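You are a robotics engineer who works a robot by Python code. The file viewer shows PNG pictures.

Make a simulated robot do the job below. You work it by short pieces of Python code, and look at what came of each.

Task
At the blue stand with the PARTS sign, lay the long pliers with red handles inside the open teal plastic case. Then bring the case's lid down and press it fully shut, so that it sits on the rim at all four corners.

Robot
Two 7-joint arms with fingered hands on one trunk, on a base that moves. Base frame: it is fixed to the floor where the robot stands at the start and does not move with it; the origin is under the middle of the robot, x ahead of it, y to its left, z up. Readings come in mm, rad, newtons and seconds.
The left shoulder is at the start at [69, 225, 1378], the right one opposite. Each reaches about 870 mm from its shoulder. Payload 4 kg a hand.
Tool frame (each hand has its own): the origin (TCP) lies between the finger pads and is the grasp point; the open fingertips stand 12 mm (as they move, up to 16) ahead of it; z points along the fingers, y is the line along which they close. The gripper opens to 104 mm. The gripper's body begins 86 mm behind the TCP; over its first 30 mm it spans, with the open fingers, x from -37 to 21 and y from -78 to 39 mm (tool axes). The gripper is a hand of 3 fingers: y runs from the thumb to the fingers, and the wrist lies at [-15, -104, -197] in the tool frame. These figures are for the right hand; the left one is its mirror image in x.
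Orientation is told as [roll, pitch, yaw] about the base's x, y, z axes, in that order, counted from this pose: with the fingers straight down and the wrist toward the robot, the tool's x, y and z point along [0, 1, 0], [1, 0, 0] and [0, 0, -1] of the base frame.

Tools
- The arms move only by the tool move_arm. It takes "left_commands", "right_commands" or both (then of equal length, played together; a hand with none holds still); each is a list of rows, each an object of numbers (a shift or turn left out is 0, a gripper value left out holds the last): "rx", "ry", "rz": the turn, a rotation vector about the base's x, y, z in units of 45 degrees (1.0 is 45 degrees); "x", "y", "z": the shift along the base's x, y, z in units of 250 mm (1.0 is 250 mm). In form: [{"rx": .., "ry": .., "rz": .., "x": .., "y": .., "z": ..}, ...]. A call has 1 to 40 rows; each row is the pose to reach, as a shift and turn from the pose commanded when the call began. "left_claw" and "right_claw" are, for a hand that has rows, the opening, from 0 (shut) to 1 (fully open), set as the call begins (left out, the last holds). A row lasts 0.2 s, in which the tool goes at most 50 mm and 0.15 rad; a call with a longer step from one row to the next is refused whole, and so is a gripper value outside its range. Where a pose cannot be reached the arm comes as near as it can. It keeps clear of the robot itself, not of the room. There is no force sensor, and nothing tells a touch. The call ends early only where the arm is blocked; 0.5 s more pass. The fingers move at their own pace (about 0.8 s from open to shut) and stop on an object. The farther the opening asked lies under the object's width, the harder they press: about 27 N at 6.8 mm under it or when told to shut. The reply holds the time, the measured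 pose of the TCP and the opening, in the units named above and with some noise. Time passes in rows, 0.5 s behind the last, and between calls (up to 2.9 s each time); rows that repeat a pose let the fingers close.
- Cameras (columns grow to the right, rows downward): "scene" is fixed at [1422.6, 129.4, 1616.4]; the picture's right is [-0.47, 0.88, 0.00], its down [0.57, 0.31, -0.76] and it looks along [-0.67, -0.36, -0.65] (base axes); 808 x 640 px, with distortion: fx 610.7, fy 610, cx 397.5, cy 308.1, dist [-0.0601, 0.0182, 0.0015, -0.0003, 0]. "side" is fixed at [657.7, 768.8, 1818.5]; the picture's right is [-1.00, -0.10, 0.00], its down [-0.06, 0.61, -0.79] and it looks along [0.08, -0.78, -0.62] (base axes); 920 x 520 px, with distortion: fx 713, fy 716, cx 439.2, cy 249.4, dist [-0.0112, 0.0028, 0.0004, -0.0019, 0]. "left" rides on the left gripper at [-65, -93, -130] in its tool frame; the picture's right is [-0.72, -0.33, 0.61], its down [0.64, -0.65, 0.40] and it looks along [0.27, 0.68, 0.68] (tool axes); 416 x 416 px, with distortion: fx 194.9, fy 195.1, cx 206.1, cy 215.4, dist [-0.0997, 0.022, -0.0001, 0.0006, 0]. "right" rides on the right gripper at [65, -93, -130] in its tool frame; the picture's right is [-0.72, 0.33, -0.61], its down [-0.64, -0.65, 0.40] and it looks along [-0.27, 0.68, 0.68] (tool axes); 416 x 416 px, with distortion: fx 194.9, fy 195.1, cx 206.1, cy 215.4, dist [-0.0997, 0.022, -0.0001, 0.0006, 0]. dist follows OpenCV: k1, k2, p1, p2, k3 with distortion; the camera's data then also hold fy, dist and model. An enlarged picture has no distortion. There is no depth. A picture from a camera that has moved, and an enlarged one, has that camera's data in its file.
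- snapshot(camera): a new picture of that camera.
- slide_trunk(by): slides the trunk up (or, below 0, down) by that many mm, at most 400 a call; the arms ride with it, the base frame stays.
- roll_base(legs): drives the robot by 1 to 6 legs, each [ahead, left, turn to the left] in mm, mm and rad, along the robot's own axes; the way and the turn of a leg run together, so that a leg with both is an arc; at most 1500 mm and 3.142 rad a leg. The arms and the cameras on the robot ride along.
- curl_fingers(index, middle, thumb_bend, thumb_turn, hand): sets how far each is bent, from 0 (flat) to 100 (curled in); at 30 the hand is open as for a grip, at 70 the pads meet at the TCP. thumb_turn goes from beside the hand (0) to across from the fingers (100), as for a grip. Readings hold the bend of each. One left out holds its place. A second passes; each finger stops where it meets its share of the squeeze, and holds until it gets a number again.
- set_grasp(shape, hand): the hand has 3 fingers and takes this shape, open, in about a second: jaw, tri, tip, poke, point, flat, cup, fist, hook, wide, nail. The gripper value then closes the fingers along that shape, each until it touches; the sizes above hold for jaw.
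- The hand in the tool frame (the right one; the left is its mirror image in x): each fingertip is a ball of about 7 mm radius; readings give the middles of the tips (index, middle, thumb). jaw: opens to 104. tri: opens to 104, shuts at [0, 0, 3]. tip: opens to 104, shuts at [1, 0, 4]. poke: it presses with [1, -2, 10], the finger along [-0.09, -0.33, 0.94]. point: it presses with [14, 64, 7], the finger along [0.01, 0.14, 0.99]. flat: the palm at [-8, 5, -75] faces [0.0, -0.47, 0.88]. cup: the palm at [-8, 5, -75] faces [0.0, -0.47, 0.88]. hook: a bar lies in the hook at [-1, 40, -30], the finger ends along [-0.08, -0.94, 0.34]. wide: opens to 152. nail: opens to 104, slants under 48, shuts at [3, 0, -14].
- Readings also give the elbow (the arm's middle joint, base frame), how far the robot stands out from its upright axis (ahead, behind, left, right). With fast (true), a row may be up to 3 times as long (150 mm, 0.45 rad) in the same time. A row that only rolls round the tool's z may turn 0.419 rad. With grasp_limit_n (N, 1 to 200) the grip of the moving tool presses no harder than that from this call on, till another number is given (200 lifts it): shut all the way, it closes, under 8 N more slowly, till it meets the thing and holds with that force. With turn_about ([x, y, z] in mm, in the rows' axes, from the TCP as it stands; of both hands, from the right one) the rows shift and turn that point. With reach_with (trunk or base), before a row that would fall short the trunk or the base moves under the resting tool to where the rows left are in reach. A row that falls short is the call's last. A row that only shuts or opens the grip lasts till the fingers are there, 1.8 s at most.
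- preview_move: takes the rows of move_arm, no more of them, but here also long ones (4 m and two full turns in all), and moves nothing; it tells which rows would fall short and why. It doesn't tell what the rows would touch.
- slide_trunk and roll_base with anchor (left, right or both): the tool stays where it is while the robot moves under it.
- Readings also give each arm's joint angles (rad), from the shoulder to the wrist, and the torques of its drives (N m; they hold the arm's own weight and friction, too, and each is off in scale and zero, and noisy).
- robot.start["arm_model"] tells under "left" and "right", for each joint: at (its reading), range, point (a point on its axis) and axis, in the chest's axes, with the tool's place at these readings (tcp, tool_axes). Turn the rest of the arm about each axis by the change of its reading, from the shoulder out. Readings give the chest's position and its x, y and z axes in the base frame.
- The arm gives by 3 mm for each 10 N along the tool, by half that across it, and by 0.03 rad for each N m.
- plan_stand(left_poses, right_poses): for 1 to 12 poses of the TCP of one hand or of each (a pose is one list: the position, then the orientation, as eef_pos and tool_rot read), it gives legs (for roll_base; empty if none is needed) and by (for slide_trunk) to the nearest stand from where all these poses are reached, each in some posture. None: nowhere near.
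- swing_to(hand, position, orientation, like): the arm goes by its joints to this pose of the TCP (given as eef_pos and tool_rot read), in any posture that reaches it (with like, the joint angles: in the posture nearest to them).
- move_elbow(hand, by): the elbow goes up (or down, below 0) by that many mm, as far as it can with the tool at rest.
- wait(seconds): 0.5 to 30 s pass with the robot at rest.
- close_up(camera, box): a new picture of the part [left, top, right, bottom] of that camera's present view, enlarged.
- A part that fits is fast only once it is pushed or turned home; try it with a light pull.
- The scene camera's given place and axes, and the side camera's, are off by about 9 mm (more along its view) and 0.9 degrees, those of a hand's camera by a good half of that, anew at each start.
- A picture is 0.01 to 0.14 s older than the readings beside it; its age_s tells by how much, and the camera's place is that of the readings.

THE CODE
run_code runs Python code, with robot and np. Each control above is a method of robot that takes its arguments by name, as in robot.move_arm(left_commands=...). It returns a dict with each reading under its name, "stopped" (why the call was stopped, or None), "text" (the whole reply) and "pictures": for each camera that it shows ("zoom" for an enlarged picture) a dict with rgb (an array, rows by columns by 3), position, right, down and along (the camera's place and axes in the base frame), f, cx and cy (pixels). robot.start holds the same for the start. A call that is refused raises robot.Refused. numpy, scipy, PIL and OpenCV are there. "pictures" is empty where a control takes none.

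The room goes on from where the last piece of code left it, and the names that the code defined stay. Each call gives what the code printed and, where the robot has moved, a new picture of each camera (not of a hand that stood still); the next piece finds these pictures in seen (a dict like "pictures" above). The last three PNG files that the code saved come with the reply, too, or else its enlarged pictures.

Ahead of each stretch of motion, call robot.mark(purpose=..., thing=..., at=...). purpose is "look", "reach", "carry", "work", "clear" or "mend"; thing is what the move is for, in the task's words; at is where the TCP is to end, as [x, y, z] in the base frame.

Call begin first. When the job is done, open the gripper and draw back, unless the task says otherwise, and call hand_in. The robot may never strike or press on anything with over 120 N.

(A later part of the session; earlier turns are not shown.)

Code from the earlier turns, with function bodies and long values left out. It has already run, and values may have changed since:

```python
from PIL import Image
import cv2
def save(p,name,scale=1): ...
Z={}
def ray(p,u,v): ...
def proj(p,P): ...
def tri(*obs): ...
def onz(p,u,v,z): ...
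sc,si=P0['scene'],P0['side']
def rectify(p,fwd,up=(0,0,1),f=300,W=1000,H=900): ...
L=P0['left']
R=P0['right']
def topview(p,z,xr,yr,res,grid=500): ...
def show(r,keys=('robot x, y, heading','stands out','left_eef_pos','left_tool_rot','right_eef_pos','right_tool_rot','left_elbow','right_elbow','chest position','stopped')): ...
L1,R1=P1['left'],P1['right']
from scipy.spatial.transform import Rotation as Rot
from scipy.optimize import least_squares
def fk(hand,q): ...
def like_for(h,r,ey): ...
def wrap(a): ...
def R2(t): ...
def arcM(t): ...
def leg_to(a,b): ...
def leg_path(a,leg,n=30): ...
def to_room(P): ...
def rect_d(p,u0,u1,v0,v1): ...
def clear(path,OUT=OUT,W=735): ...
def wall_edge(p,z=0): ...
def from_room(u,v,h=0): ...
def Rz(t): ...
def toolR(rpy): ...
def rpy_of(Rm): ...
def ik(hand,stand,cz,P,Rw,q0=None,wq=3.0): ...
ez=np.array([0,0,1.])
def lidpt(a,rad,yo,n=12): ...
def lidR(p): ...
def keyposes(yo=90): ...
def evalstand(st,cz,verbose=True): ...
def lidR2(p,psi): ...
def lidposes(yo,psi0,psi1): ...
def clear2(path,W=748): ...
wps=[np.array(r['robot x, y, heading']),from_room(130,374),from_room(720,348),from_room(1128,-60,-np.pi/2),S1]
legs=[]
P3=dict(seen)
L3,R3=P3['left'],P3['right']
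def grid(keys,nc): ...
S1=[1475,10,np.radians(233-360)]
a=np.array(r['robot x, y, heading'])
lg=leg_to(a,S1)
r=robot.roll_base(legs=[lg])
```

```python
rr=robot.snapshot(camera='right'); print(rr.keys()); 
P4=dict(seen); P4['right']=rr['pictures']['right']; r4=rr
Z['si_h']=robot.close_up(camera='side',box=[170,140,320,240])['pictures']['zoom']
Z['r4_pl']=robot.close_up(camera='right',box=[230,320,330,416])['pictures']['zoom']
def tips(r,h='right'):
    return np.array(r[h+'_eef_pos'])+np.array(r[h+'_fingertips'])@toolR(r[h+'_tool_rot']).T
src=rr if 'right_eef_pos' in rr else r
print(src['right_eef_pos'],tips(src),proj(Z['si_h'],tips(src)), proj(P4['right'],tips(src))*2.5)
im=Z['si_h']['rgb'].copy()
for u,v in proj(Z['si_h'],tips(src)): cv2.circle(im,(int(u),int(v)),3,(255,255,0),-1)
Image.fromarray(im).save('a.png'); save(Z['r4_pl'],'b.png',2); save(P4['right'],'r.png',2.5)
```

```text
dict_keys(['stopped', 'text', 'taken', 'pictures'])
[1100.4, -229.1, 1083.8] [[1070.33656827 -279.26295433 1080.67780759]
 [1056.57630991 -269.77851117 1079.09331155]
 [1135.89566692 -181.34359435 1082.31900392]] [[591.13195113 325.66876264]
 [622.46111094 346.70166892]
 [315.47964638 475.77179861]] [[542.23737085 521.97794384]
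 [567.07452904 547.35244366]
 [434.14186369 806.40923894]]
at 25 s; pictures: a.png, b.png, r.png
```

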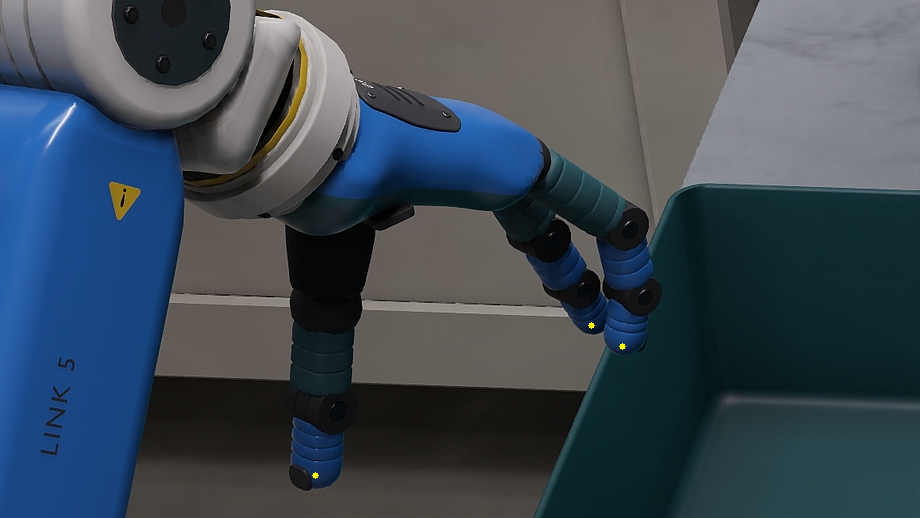

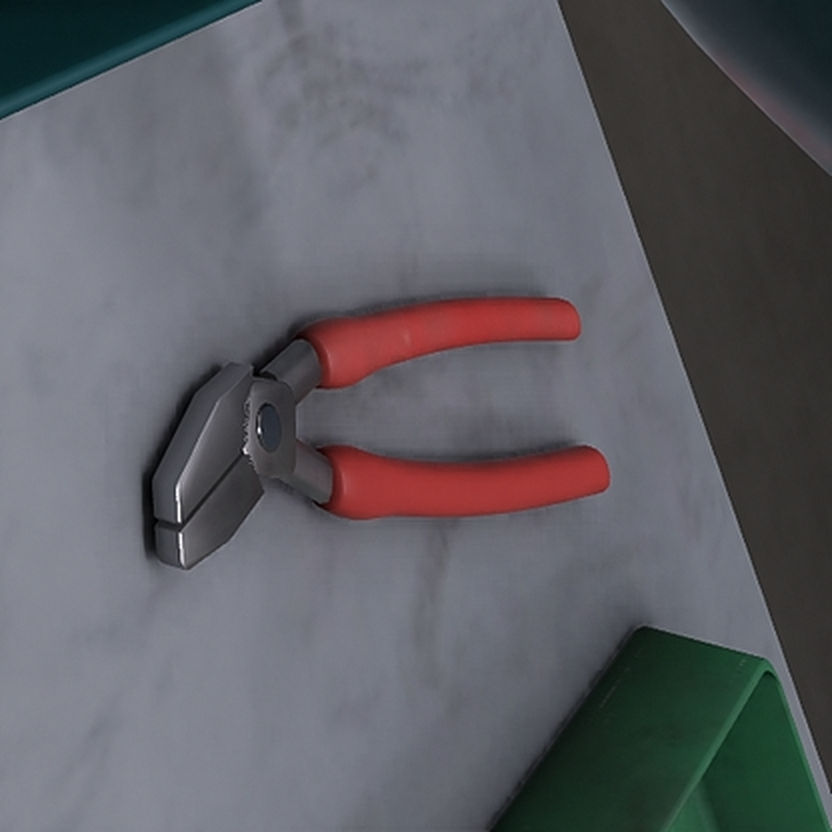

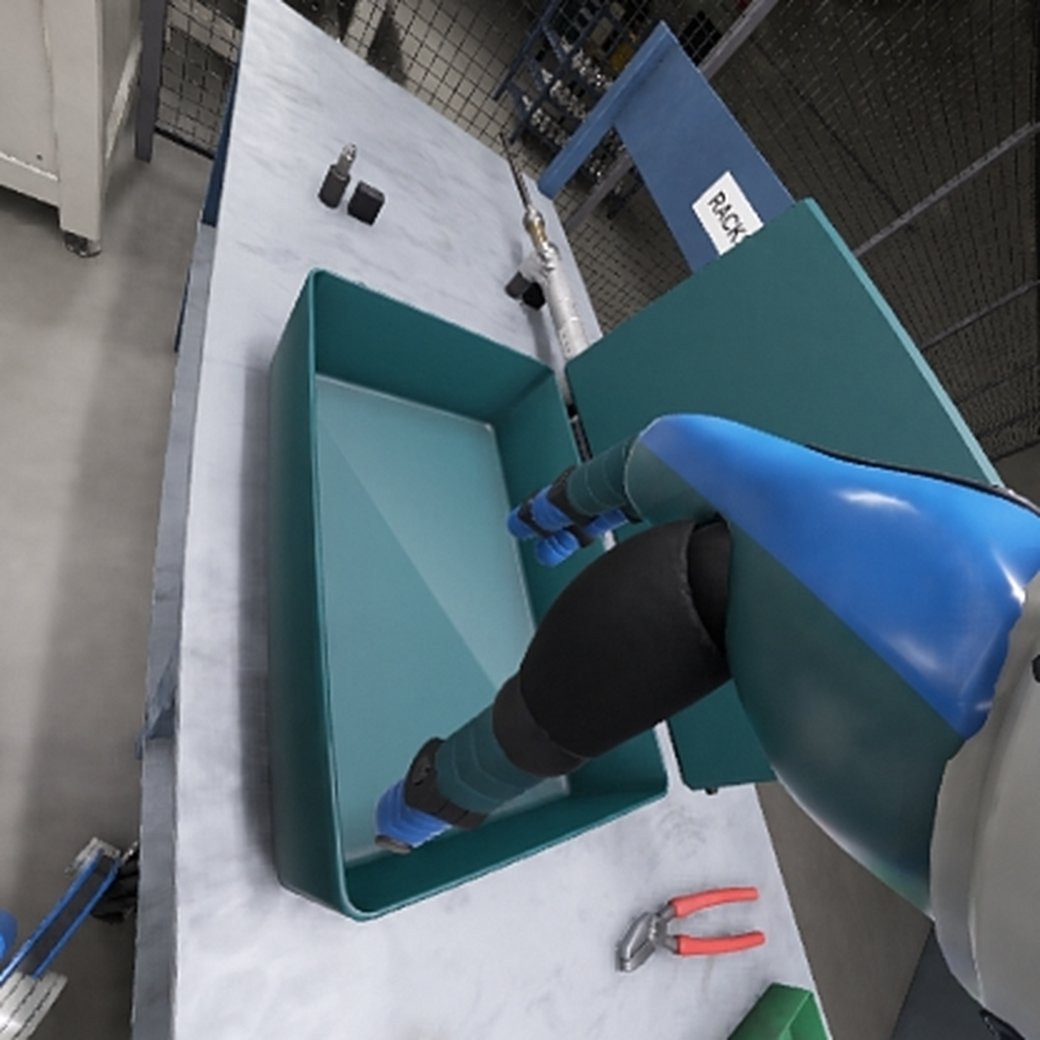

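```python
for k,cam,box in [('r4_tips','right',[190,180,260,250]),('r4_th','right',[130,290,200,360]),('r4_lid','right',[290,50,360,120]),('r4_pin','right',[100,50,170,120]),('r4_c1','right',[100,320,170,390]),('r4_c2','right',[235,275,305,345]),
   ('l4_pin','left',[160,120,250,210]),('l4_c4','left',[230,20,300,90])]:
    Z[k]=robot.close_up(camera=cam,box=box)['pictures']['zoom']
g=grid(['r4_tips','r4_th','r4_lid','r4_pin','r4_c1','r4_c2','l4_pin','l4_c4'],4);g.save('g1.png')
Z['si_pin']=robot.close_up(camera='side',box=[300,100,450,185])['pictures']['zoom']
Z['sc_pin']=robot.close_up(camera='scene',box=[0,290,130,400])['pictures']['zoom']
save(Z['si_pin'],'a.png');save(Z['sc_pin'],'b.png')
```

```text
[('r4_tips', (416, 416, 3)), ('r4_th', (416, 416, 3)), ('r4_lid', (416, 416, 3)), ('r4_pin', (416, 416, 3)), ('r4_c1', (416, 416, 3)), ('r4_c2', (416, 416, 3)), ('l4_pin', (416, 416, 3)), ('l4_c4', (416, 416, 3))]
at 25 s; pictures: g1.png, a.png, b.png
```

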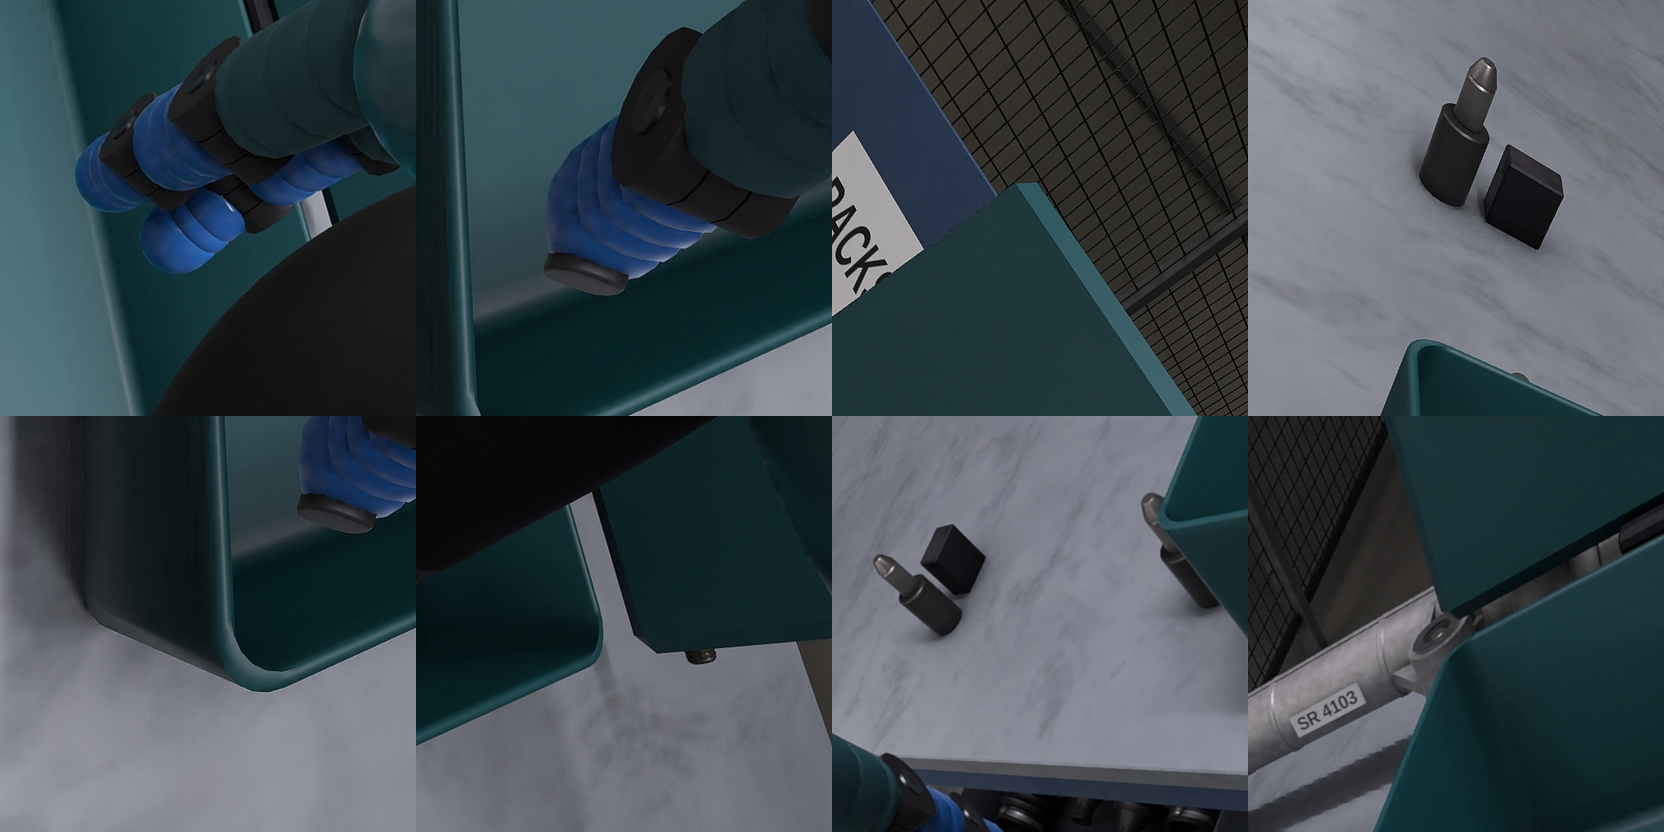

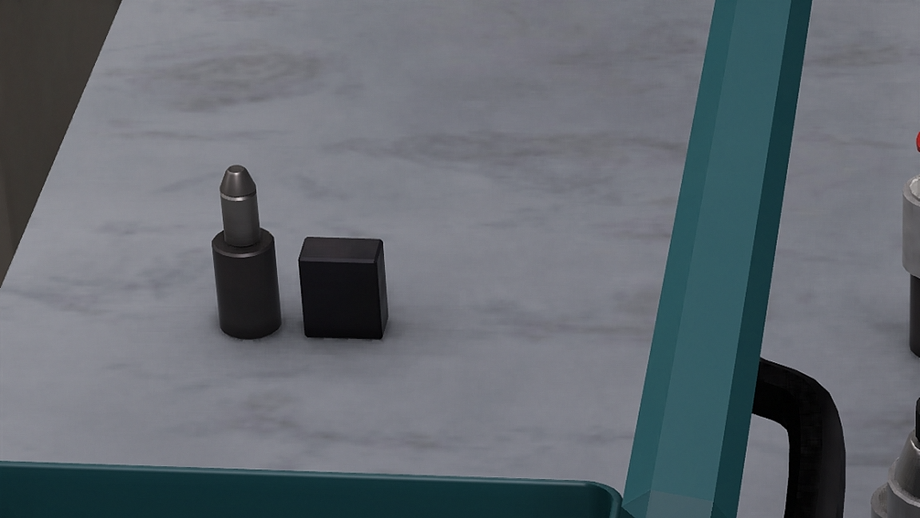

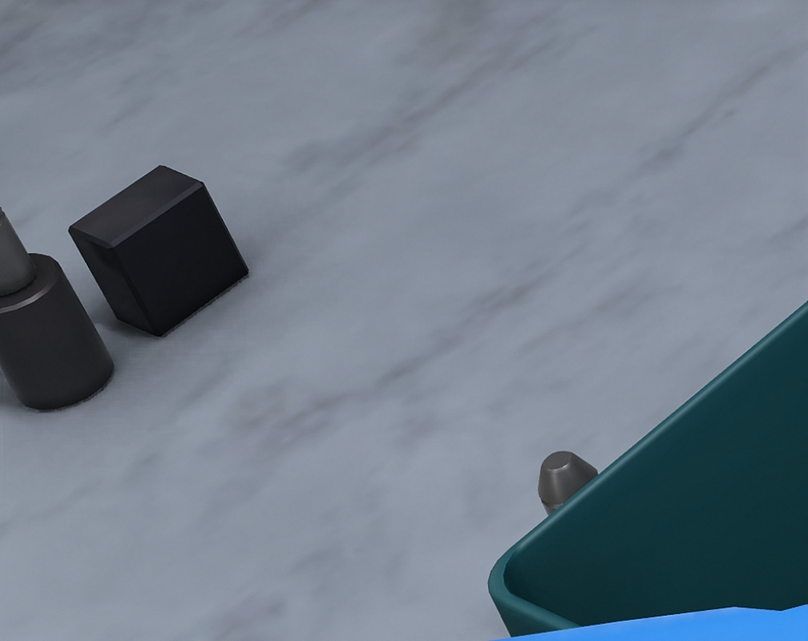

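```python
def camname(p):
    if np.linalg.norm(p['position']-sc['position'])<1: return 'scene'
    if np.linalg.norm(p['position']-si['position'])<1: return 'side'
    return None
def corr(p,d):
    Rc=np.array([p['right'],p['down'],p['along']]).T
    U,_,Vt=np.linalg.svd(Rc);Rc=U@Vt
    Rn=Rc@Rot.from_rotvec(d[3:]/1000).as_matrix()
    q=dict(p);q['position']=np.array(p['position'])+Rc@d[:3];q['right'],q['down'],q['along']=Rn.T;return q
OBS=[] # name, cam, picture,u,v,sigma_mm
def add(n,cam,p,u,v,sg=0.6): OBS.append((n,cam,p,u,v,sg))
add('rivet','scene',Z['sc_pl'],255,415);add('rivet','side',Z['si_pl'],257,174);add('rivet','right',Z['r4_pl'],269/2,425/2,1)
add('h1','scene',Z['sc_pl'],518,99,1);add('h1','side',Z['si_pl'],788,299,1);add('h1','right',Z['r4_pl'],564/2,318/2,2);add('h1','left',L,697/2.5,444/2.5,2);add('h1','right',R,256/2.5,405/2.5,2);add('h1','right',R1,728/2.5,857/2.5,3)
add('h2','scene',Z['sc_pl'],625,157,1);add('h2','side',Z['si_pl'],753,395,1);add('h2','right',Z['r4_pl'],591/2,469/2,2);add('h2','left',L,650/2.5,471/2.5,2);add('h2','right',R,226/2.5,366/2.5,2);add('h2','right',R1,714/2.5,818/2.5,3)
for n,a,b in [('Lp_ti',(408,264),(695,212)),('Lp_to',(437,240),(748,217)),('Lp_si',(434,302),(692,240)),('Lp_so',(463,281),(745,248)),('Lp_in',(392,304),(673,223))]:
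    add(n,'scene',Z['sc_l1'],*a);add(n,'side',Z['si_c2'],*b)
for n,a,b in [('Lm_ti',(255,199),(439,134)),('Lm_to',(302,186),(482,142)),('Lm_in',(239,232),(414,150))]:
    add(n,'scene',Z['sc_l2'],*a);add(n,'side',Z['si_l2'],*b)
add('Lm_ti','right',Z['r4_lid'],1037-832,184,1.5);add('Lm_in','right',Z['r4_lid'],1016-832,185,1.5)
add('pin','side',Z['si_pin'],237,168);add('pin','right',Z['r4_pin'],1486-1248,61,1.2);add('pin','left',Z['l4_pin'],879-832,557-416,1.2);add('pin','scene',Z['sc_case'],18,298,1.5)
add('pin2','scene',Z['sc_pin'],558,460);add('pin2','left',Z['l4_pin'],1150-832,495-416,1.2);add('pin2','scene',Z['sc_c3'],215,766-641)
add('blk1','side',Z['si_pin'],299,261,1);add('blk1','scene',Z['sc_pin'],112,249,1);add('blk1','right',Z['r4_pin'],1505-1248,164,2)
add('c1','scene',Z['sc_c1'],316,286,1.5);add('c1','side',Z['si_c1'],82,158,1.5);add('c1','right',Z['r4_c1'],247,675-416,1.5)
add('c2','scene',Z['sc_c2'],1113-808,316,1.5);add('c2','side',Z['si_c1'],800,188,1.5);add('c2','right',Z['r4_c2'],594-416,655-416,2)
add('c3','scene',Z['sc_c3'],147,900-641,1.5);add('c3','side',Z['si_c2'],92,711-518,1.5);add('c3','right',Z['r4_pin'],1418-1248,346,2);add('c3','left',Z['l4_pin'],1164-832,524-416,2)
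add('c4','scene',Z['sc_c4'],995-808,848-641,1.5);add('c4','side',Z['si_c2'],660,727-518,1.5);add('c4','left',Z['l4_c4'],1457-1248,651-416,2)
add('Lb_in','scene',Z['sc_c2'],1145-808,259,1);add('Lb_in','right',Z['r4_c2'],636-416,636-416,4)
T=tips(r)
KNOWN={'t0':T[0],'t1':T[1],'t2':T[2]}
add('t0','side',Z['si_h'],590,314,2);add('t1','side',Z['si_h'],626,333,2);add('t2','side',Z['si_h'],317,466,2)
add('t0','right',Z['r4_tips'],111,177,2);add('t1','right',Z['r4_tips'],177,237,2);add('t2','right',Z['r4_th'],597-416,232,2.5)
CAMS=['scene','side','left','right']
def BA():
    names=sorted({o[0] for o in OBS}-set(KNOWN))
    X0=np.array([tri(*[(o[2],o[3],o[4]) for o in OBS if o[0]==n])[0] for n in names])
    loc=[]
    for n,cam,p,u,v,sg in OBS:
        o,d=ray(p,u,v);Rc=np.array([p['right'],p['down'],p['along']]).T;U,_,Vt=np.linalg.svd(Rc);Rc=U@Vt
        dl=Rc.T@d;e1=np.cross(dl,[0,1,0]);e1/=np.linalg.norm(e1);e2=np.cross(dl,e1);loc.append((o,Rc,np.array([e1,e2])))
    pri={'scene':[6,6,10,10,10,10],'side':[6,6,10,10,10,10],'left':[4,4,5,6,6,6],'right':[4,4,5,6,6,6]}
    def f(x):
        D={c:x[6*i:6*i+6] for i,c in enumerate(CAMS)};Rd={c:Rot.from_rotvec(D[c][3:]/1000).as_matrix() for c in CAMS}
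        Xs=dict(zip(names,x[24:].reshape(-1,3)));Xs.update(KNOWN);res=[]
        for (n,cam,p,u,v,sg),(o,Rc,E) in zip(OBS,loc):
            pl=Rd[cam].T@(Rc.T@(Xs[n]-o)-D[cam][:3]);res+=list(E@pl/sg)
        for c in CAMS: res+=list(D[c]/pri[c])
        # level case rim, level lid edge
        res+=[(Xs['c1'][2]-Xs[k][2])/1.0 for k in ('c2','c3','c4')]+[(Xs['Lp_ti'][2]-Xs['Lm_ti'][2])/0.5]
        return np.array(res)
    s=least_squares(f,np.r_[np.zeros(24),X0.ravel()],loss='soft_l1')
    D={c:s.x[6*i:6*i+6] for i,c in enumerate(CAMS)};Xs=dict(zip(names,s.x[24:].reshape(-1,3)))
    for c in CAMS: print(c,D[c].round(1))
    for n in names: print(n,Xs[n].round(1))
    rs=s.fun[:2*len(OBS)].reshape(-1,2)
    print([(o[0],o[1],round(float(np.linalg.norm(e)*o[5]),1)) for o,e in zip(OBS,rs) if np.linalg.norm(e)>1.2])
    return D,Xs
D,Xs=BA()
```

```text
scene [ 1.2  1.9 10.7 -0.6  0.5 -2.6]
side [ 0.1  1.8  4.6 -1.5 -1.5 -0.4]
left [ 1.9 -4.8 -4.3  5.2  2.  -1. ]
right [ 7.1 -1.4  4.4  2.4  4.1 -1. ]
Lb_in [ 844.  -143.3  968.2]
Lm_in [ 821.6 -553.2 1221.2]
Lm_ti [ 813.1 -554.7 1226.3]
Lm_to [ 798.2 -554.8 1223.9]
Lp_in [ 805.1 -144.2 1221.6]
Lp_si [ 798.5 -138.1 1220.2]
Lp_so [ 782.9 -138.9 1217.3]
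Lp_ti [ 798.2 -144.2 1226.4]
Lp_to [ 782.6 -145.2 1224.5]
blk1 [1052.6 -835.5  886.9]
c1 [1107.6 -134.6  963.3]
c2 [ 859.2 -143.4  963.1]
c3 [1124.3 -542.1  963.2]
c4 [ 876.1 -550.2  963.3]
h1 [598.7  21.5 855.8]
h2 [610.1  63.3 856.1]
pin [1077.5 -842.2  926.2]
pin2 [1070.7 -599.3  928.8]
rivet [788.9  -9.2 863. ]
[('c2', 'right', 4.0)]
at 25 s; pictures: none, as the robot has not moved
```

```python
def C(p,cam): return corr(p,D[cam])
ims=[topview(C(Z[k],c),856,(570,860),(-60,120),0.4,20) for k,c in [('sc_pl','scene'),('si_pl','side'),('r4_pl','right')]]
Image.fromarray(np.hstack(ims)).save('a.png')
for k,c,u,v in [('sc_c1','scene',330,591),('si_c1','side',480,408),('si_c1','side',790,422)]:
    print(onz(C(Z[k],c),u,v,848),onz(C(Z[k],c),u,v,850))
print('block foot',tri((C(Z['si_pin'],'side'),305,337),(C(Z['sc_pin'],'scene'),160,336),(C(Z['r4_pin'],'right'),1485-1248,220)))
```

```text
[1109.6 -139.7  848. ] [1110.5 -139.   850. ]
[ 982.  -139.2  848. ] [ 981.3 -137.4  850. ]
[ 868.2 -143.3  848. ] [ 867.8 -141.4  850. ]
block foot (array([1052.4, -834.1,  851.2]), [0.8, 0.8, 1.1])
at 25 s; pictures: a.png
```

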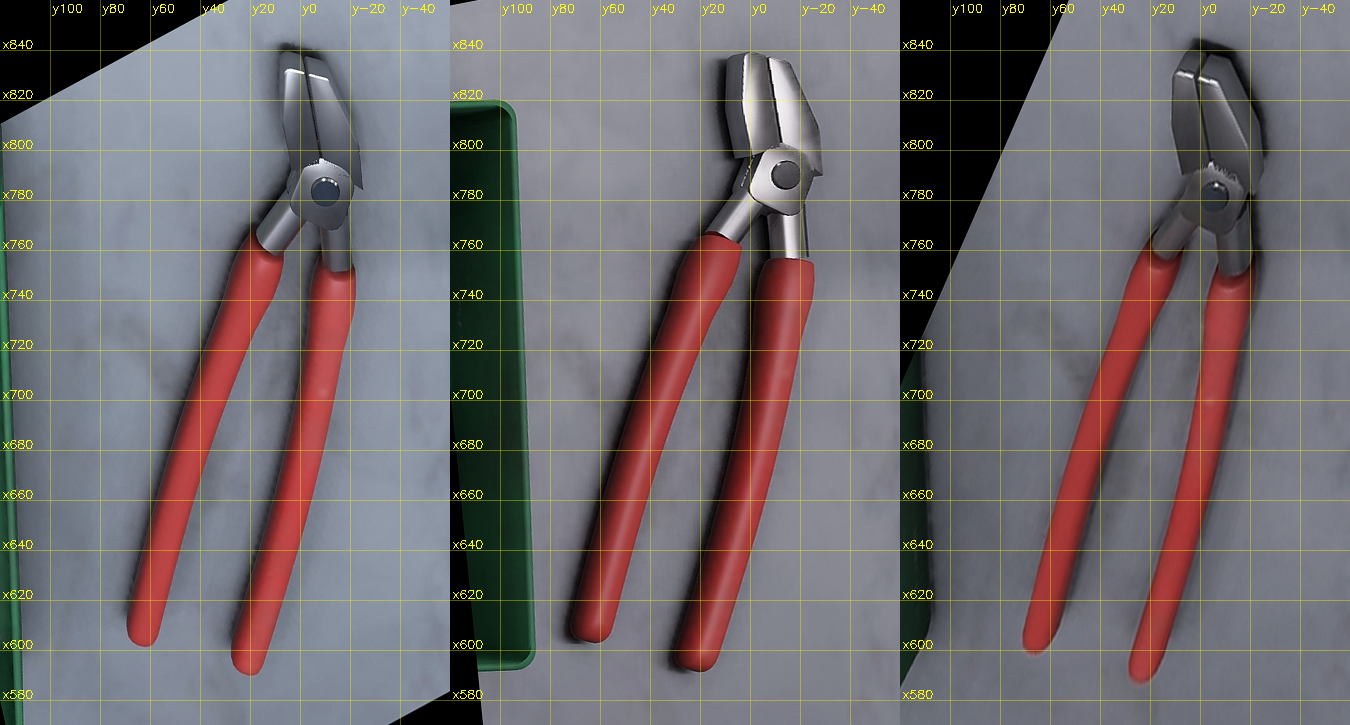

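```python
from scipy.interpolate import CubicSpline, PchipInterpolator
CMD={}
def sync(r,h='right'): CMD[h]=(np.array(r[h+'_eef_pos'],float),toolR(r[h+'_tool_rot']))
def rows_from(poses,h='right'):
    p0,Rc=CMD[h];rows=[]
    for P,Rw in poses:
        d=(np.array(P)-p0)/250;w=Rot.from_matrix(Rw@Rc.T).as_rotvec()/(np.pi/4)
        rows.append(dict(x=float(d[0]),y=float(d[1]),z=float(d[2]),rx=float(w[0]),ry=float(w[1]),rz=float(w[2])))
    return rows
def spline(wps,h='right',step=38,astep=0.11,ease=(True,True),start=None):
    p0,Rc=start or CMD[h]
    Ps=np.array([p0]+[w[0] for w in wps],float);Ws=np.array([np.zeros(3)]+[Rot.from_matrix(w[1]@Rc.T).as_rotvec() for w in wps])
    seg=np.maximum(np.linalg.norm(np.diff(Ps,axis=0),axis=1)/step,np.linalg.norm(np.diff(Ws,axis=0),axis=1)/astep)
    t=np.r_[0,np.cumsum(seg)];f=PchipInterpolator(t,np.c_[Ps,Ws])
    tt=np.linspace(0,t[-1],600);Y=f(tt)
    ds=np.maximum(np.linalg.norm(np.diff(Y[:,:3],axis=0),axis=1)/step,np.linalg.norm(np.diff(Y[:,3:],axis=0),axis=1)/astep);S=np.r_[0,np.cumsum(ds)]
    n=int(np.ceil(S[-1]+0.9*ease[0]+0.9*ease[1]));w=np.ones(n)
    if ease[0] and n>2: w[0]=0.4;w[1]=min(w[1],0.8)
    if ease[1] and n>2: w[-1]=0.35;w[-2]=min(w[-2],0.75)
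    ss=np.cumsum(w)/w.sum()*S[-1];Y=f(np.interp(ss,S,tt))
    return [(y[:3],Rot.from_rotvec(y[3:]).as_matrix()@Rc) for y in Y]
def preview(poses,h='right'):
    print(robot.preview_move(**{h+'_commands':rows_from(poses,h)})['text'])
def play(poses,h='right',claw=None,**kw):
    a={h+'_commands':rows_from(poses,h)}
    if claw is not None:a[h+'_claw']=claw
    r=robot.move_arm(**a,**kw)
    CMD[h]=(np.array(poses[-1][0],float),poses[-1][1])
    e=np.array(r[h+'_eef_pos'])-CMD[h][0];ea=Rot.from_matrix(toolR(r[h+'_tool_rot'])@CMD[h][1].T).as_rotvec()
    print('stopped',r['stopped'],'pos',r[h+'_eef_pos'],'err',e.round(1),ea.round(3),'width',r[h+'_grip_width'],'\n q',r[h+'_joint angles'],'elbow',r[h+'_elbow'],'chest',r['chest position'],'\n tips',r[h+'_fingertips'],'tq',r[h+'_joint torques'])
    return r
sync(r)
Rg=toolR([0,0,np.radians(254.5)]);G=np.array([728,8,866.])
path=spline([([985,-85,1065],toolR([0,0,np.radians(243)])),([850,0,1010],toolR([0,0,np.radians(252)])),([750,8,950],Rg),([728,8,910],Rg)])
for P,Rw in path: print(P.round(),np.degrees(rpy_of(Rw)).round(1))
preview(path+[(G,Rg)])
```

```text
[1093. -217. 1084.] [-1.000e-01  1.000e-01 -1.259e+02]
[1077. -192. 1083.] [-0.000e+00  1.000e-01 -1.245e+02]
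[1056. -162. 1080.] [  -0.     0.  -122.7]
[1034. -134. 1076.] [  -0.     0.  -120.8]
[1009. -108. 1070.] [  -0.     0.  -118.8]
[ 983.  -83. 1064.] [  -0.    -0.  -116.8]
[ 956.  -60. 1057.] [  -0.    -0.  -114.7]
[ 928.  -38. 1046.] [  -0.    -0.  -112.6]
[ 900.  -19. 1034.] [  -0.    -0.  -110.6]
[ 870.   -5. 1020.] [  -0.    -0.  -108.8]
[ 837.    2. 1004.] [  -0.     0.  -107.6]
[805.   5. 988.] [  -0.     0.  -106.5]
[773.   7. 970.] [  -0.     0.  -105.8]
[746.   8. 946.] [   0.     0.  -105.5]
[733.   8. 922.] [   0.     0.  -105.5]
[728.   8. 910.] [   0.     0.  -105.5]
right hand would fall short: row 1, 2, 3, 4, 5, 6, 7, 8, 9, 10, 11, 12 (row 1: joint 4 at its end (1 is at the shoulder); short by 5.0 mm and 0.0 rad; another posture of the arm reaches the last pose; with reach_with the robot looks for a place from which the rows are in reach)
right fingertips at the last pose, as now bent (base frame): [[720.0, -48.0, 865.0], [704.0, -45.0, 864.0], [746.0, 66.0, 866.0]]
at 25 s; pictures: scene, side
```

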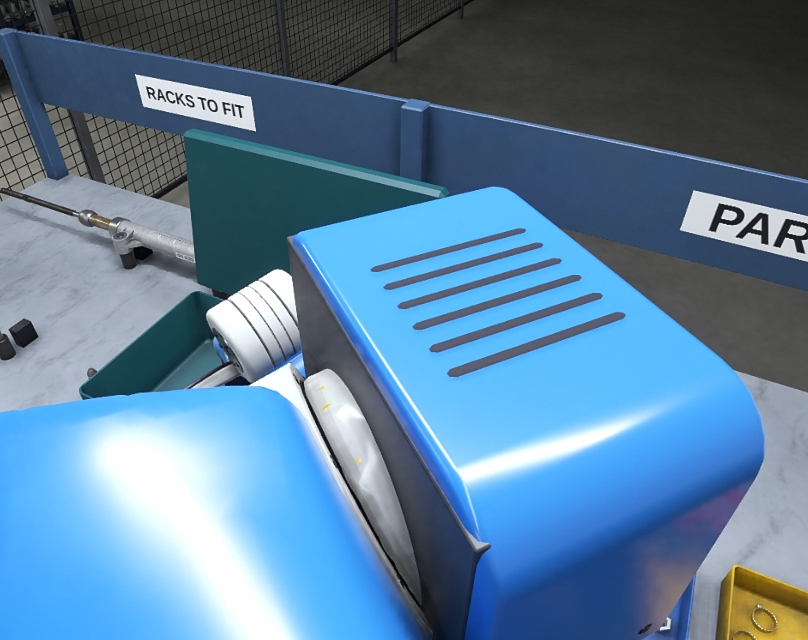

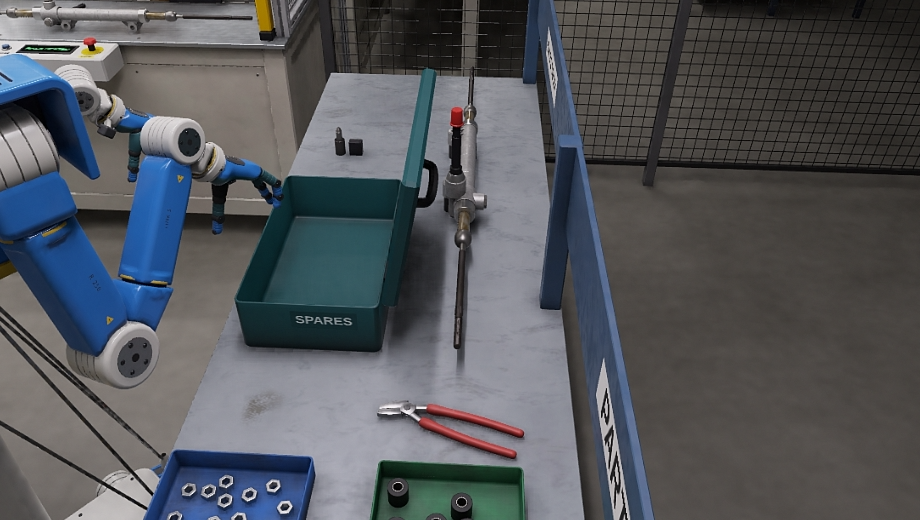

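```python
c1,c2,c3,c4=[Xs[k] for k in ('c1','c2','c3','c4')]
ey=((c1-c3)+(c2-c4)+(Xs['Lp_ti']-Xs['Lm_ti']));ey[2]=0;ey/=np.linalg.norm(ey);ex=np.cross(ey,ez);CY=np.arctan2(ex[1],ex[0])
CC=(c1+c2+c3+c4)/4;Rcase=np.array([ex,ey,ez]).T
def tocase(P): return (np.array(P)-CC)@Rcase
print(CY,CC);
for k in ['c1','c2','c3','c4','Lb_in','Lp_in','Lp_ti','Lp_to','Lp_si','Lp_so','Lm_in','Lm_ti','Lm_to']: print(k,tocase(Xs[k]).round(1))
# hinge pins
for k,u,v in [('sc_lid',334,505),('sc_c4',1379-808,945-641),('sc_c2',860-808,186)]:
    o,d=ray(C(Z[k],'scene'),u,v)
    print(k,[tocase(o+d*(z-o[2])/d[2]).round(1) for z in (961,964,967)])
```

```text
0.03967857191247989 [ 991.80373247 -342.55961613  963.25897812]
c1 [1.240e+02 2.032e+02 1.000e-01]
c2 [-1.246e+02  2.043e+02 -1.000e-01]
c3 [ 124.5 -204.6   -0. ]
c4 [-1.238e+02 -2.029e+02  1.000e-01]
Lb_in [-139.8  204.9    4.9]
Lp_in [-178.7  205.6  258.4]
Lp_ti [-185.6  205.9  263.2]
Lp_to [-201.2  205.5  261.2]
Lp_si [-185.  212.  257.]
Lp_so [-200.6  211.7  254. ]
Lm_in [-178.5 -203.7  257.9]
Lm_ti [-187.  -204.9  263.1]
Lm_to [-201.8 -204.4  260.6]
sc_lid [array([-137.8,  129.6,   -2.3]), array([-135.1,  131.1,    0.7]), array([-132.5,  132.6,    3.7])]
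sc_c4 [array([-138.5,  -89.4,   -2.3]), array([-135.8,  -86.9,    0.7]), array([-133.1,  -84.4,    3.7])]
sc_c2 [array([-138.5,  131.5,   -2.3]), array([-135.8,  133. ,    0.7]), array([-133.1,  134.5,    3.7])]
at 25 s; pictures: none, as the robot has not moved
```

```python
HG=CC+Rcase@np.array([-136,0,-1.])
def lidframe(a):
    a=np.radians(a);return np.cos(a)*ex+np.sin(a)*ez, -np.sin(a)*ex+np.cos(a)*ez
def lidpt(a,rad,yo,n=16):
    u,nn=lidframe(a);return HG+rad*u+n*nn+yo*ey
def boxd(p,lo,hi):
    d=np.maximum(np.array(lo)-p,p-np.array(hi));return np.linalg.norm(np.maximum(d,0),axis=-1)+np.minimum(d.max(-1),0)
def env(P,a=98.7):
    P=np.atleast_2d(P);c=tocase(P);u,nn=lidframe(a);l=np.c_[(P-HG)@u,(P-HG)@ey,(P-HG)@nn]
    walls=np.min([boxd(c,(125,-210,-113),(130,210,0)),boxd(c,(-130,-210,-113),(-125,210,0)),boxd(c,(-130,205,-113),(130,210,0)),boxd(c,(-130,-210,-113),(130,-205,0))],0)
    return dict(lid=boxd(l,(2,-212,2),(270,212,30)),handle=boxd(l,(120,-70,30),(150,70,75)),wall=walls,green=boxd(P,(590,112,850),(816,270,893)),blue=boxd(P,(905,122,850),(1140,300,893)),rod=boxd(P,(700,-400,900),(722,-112,920)),top=P[:,2]-850)
def handpts(w):
    h=w/2+7
    S=[]
    for x,xk in ((6,16),(-11,-14)):
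        S+=[(x,h,5,9),((x+xk)/2,h*0.7+22,-25,10),(xk,h*0.3+40,-52,11),(xk,30,-85,14)]
    S+=[(0,-h,4,9),(0,-h*0.7-20,-25,11),(0,-h*0.3-40,-58,13),(0,-55,-95,18),(-8,0,-105,30),(-10,-40,-125,36),(-12,-72,-158,48),(-15,-104,-197,58),(65,-93,-130,25)]
    return np.array(S,float)
def check(poses,w=104,a=98.7,extra=None):
    S=handpts(w)
    if extra is not None:S=np.vstack([S,extra])
    res={}
    for i,(P,Rw) in enumerate(poses):
        e=env(P+S[:,:3]@Rw.T,a[i] if np.ndim(a) else a)
        for k,v in e.items():
            v=v-S[:,3];j=v.argmin()
            if k not in res or v[j]<res[k][0]:res[k]=(round(float(v[j]),1),i,int(j))
    print(res)
def yawR(d): return toolR([0,0,np.radians(d)])
path=spline([([1035,-190,1048],yawR(235)),([950,-85,1018],yawR(242)),([850,-5,985],yawR(251)),([755,8,945],Rg),([728,8,910],Rg)])
check(path,w=80);preview(path+[(G+[0,0,20],Rg),(G,Rg)])
```

```text
{'lid': (53.1, 8, 5), 'handle': (167.6, 4, 6), 'wall': (41.7, 6, 0), 'green': (51.1, 15, 8), 'blue': (117.8, 10, 8), 'rod': (55.9, 15, 1), 'top': (46.0, 15, 0)}
every row is in reach
right fingertips at the last pose, as now bent (base frame): [[720.0, -48.0, 865.0], [704.0, -45.0, 864.0], [746.0, 66.0, 866.0]]
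at 25 s; pictures: scene, side
```

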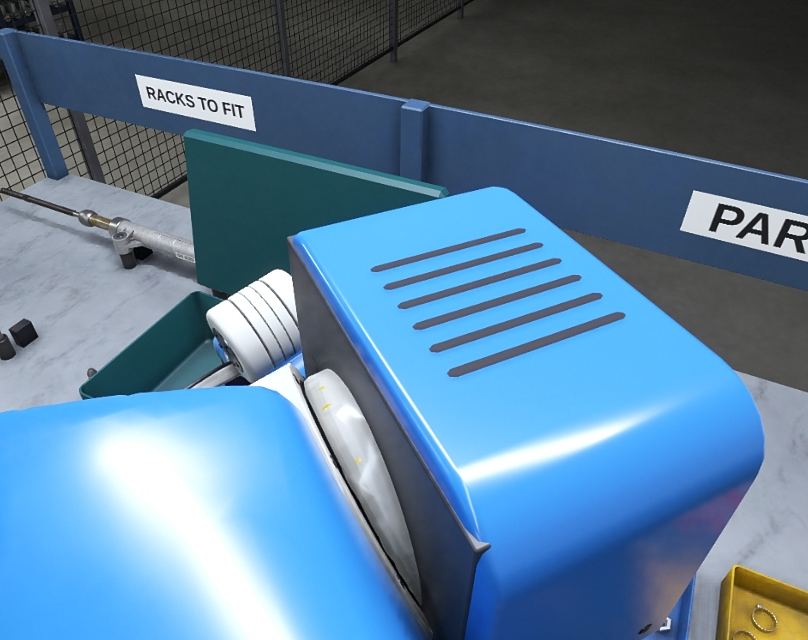

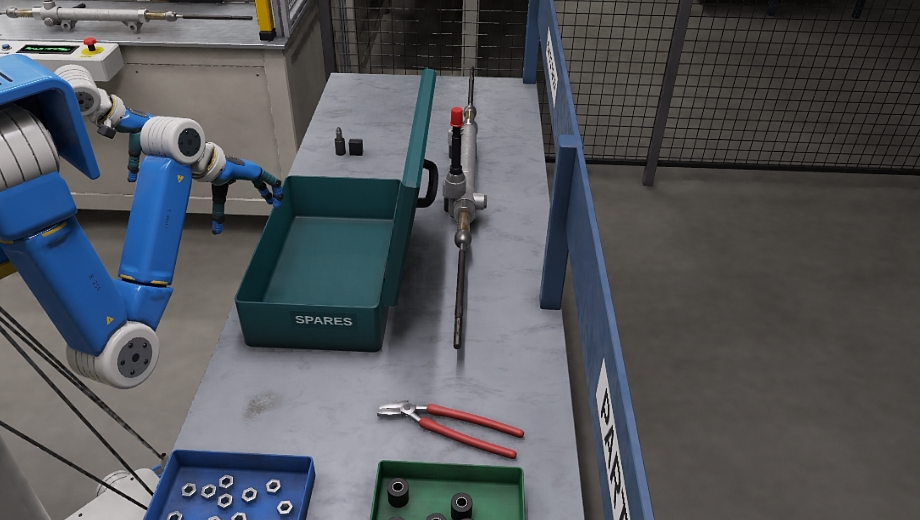

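```python
robot.mark(purpose="reach",thing="long pliers with red handles",at=[728,8,867])
r=play(path,claw=0.72)
Z['r5']=robot.close_up(camera='right',box=[110,170,290,350])['pictures']['zoom']
Z['s5']=robot.close_up(camera='side',box=[360,330,540,470])['pictures']['zoom']
T=tips(r);print(T)
def mark_im(p,cam,pts,name,scale=1):
    im=np.array(Image.fromarray(p['rgb']).resize((int(p['rgb'].shape[1]*scale),int(p['rgb'].shape[0]*scale)),Image.LANCZOS))
    for u,v in proj(C(p,cam),pts): cv2.circle(im,(int((u+.5)*scale),int((v+.5)*scale)),3,(255,255,0),-1)
    Image.fromarray(im).save(name)
pl=np.array([Xs['rivet'],Xs['h1'],Xs['h2'],[728,8,856]])
mark_im(Z['r5'],'right',np.vstack([T,pl]),'a.png',2);mark_im(Z['s5'],'side',np.vstack([T,pl]),'b.png')
```

```text
stopped None pos [730.1, 9.1, 913.0] err [2.1 1.1 3. ] [-0.001 -0.005  0.   ] width 76.3 
 q [0.002, 0.77, 0.408, 1.108, 1.267, -1.166, -1.11] elbow [1050.1, 200.0, 1159.0] chest [1473.9, 6.5, 1378.0] 
 tips [[6.4, 43.2, 3.8], [-11.4, 45.4, 4.1], [-0.9, -45.4, 1.9]] tq [5.08, 12.12, 5.32, 4.18, 0.56, 0.26, 0.07]
[[724.75474162 -34.24594267 909.23204737]
 [707.01500603 -31.61526535 908.84305149]
 [741.36033995  53.09042753 911.09552377]]
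at 30 s; pictures: scene, right, side, a.png, b.png
```

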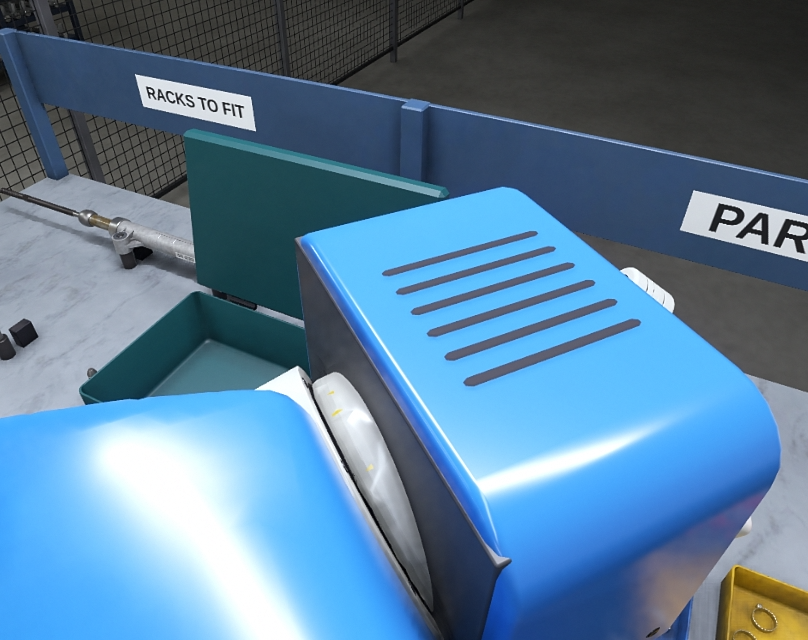

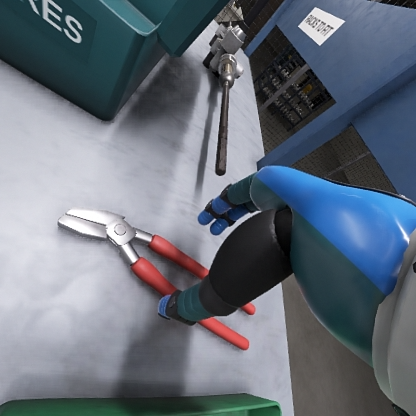

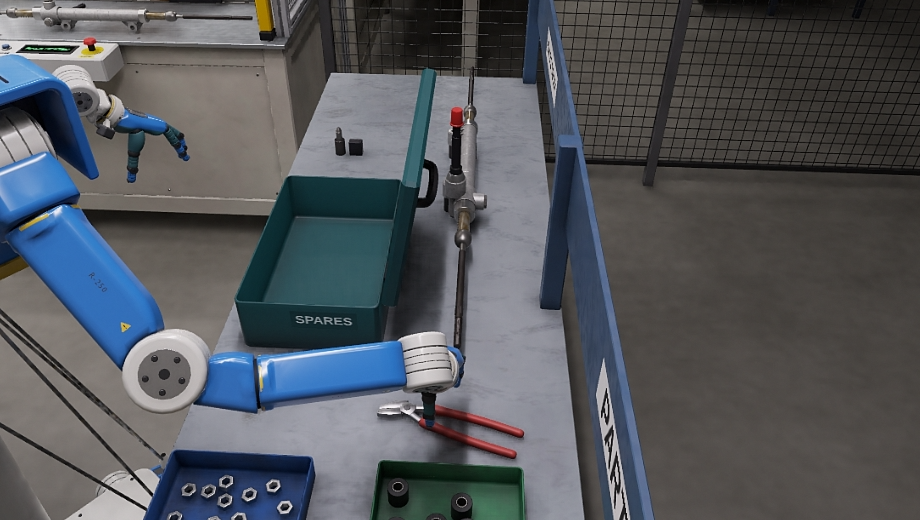

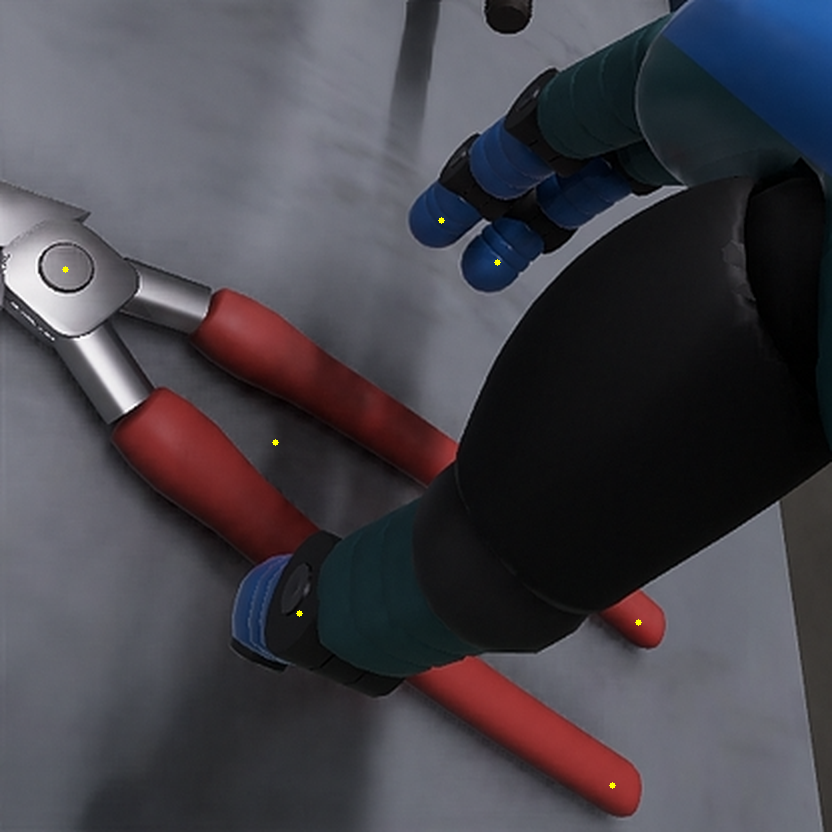

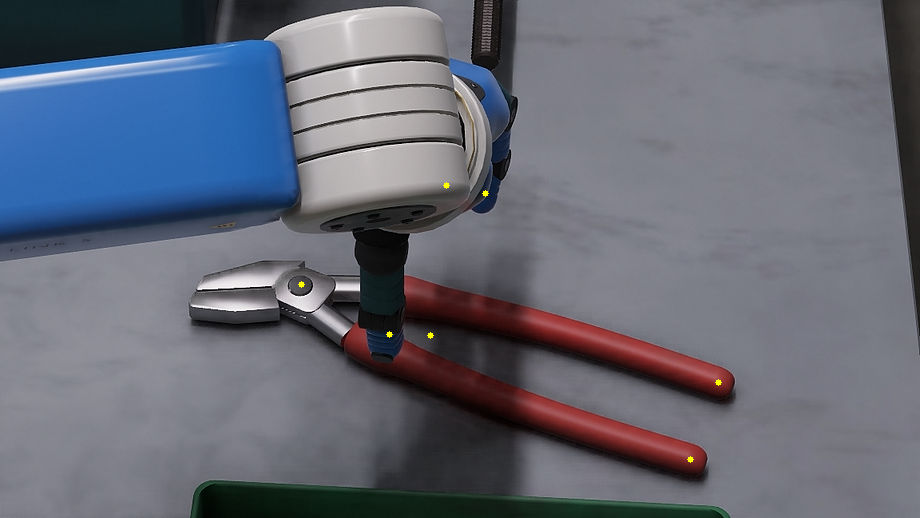

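```python
sync(r)
G=np.array([728,8,862.])
r=play([(np.array([729,8.5,z]),Rg) for z in (897,878,867)]+[(G,Rg)])
Z['r6']=robot.close_up(camera='right',box=[110,170,290,350])['pictures']['zoom']
Z['s6']=robot.close_up(camera='side',box=[370,370,500,470])['pictures']['zoom']
T=tips(r);print(T)
mark_im(Z['r6'],'right',np.vstack([T,pl]),'a.png',2);mark_im(Z['s6'],'side',np.vstack([T,pl]),'b.png')
```

```text
stopped None pos [727.2, 7.8, 861.3] err [-0.8 -0.2 -0.7] [0.001 0.005 0.003] width 76.3 
 q [0.079, 0.728, 0.384, 0.913, 1.269, -1.089, -1.264] elbow [1044.6, 174.8, 1149.8] chest [1474.2, 6.5, 1378.0] 
 tips [[6.4, 43.2, 3.8], [-11.3, 44.1, 2.9], [-0.9, -45.4, 1.9]] tq [5.79, 10.91, 3.74, 3.57, 0.4, 0.26, 0.01]
[[721.94815197 -35.55175006 857.46804763]
 [704.64319379 -31.74763212 858.45653601]
 [738.30999252  51.8290272  859.40452373]]
at 31 s; pictures: scene, right, side, a.png, b.png
```

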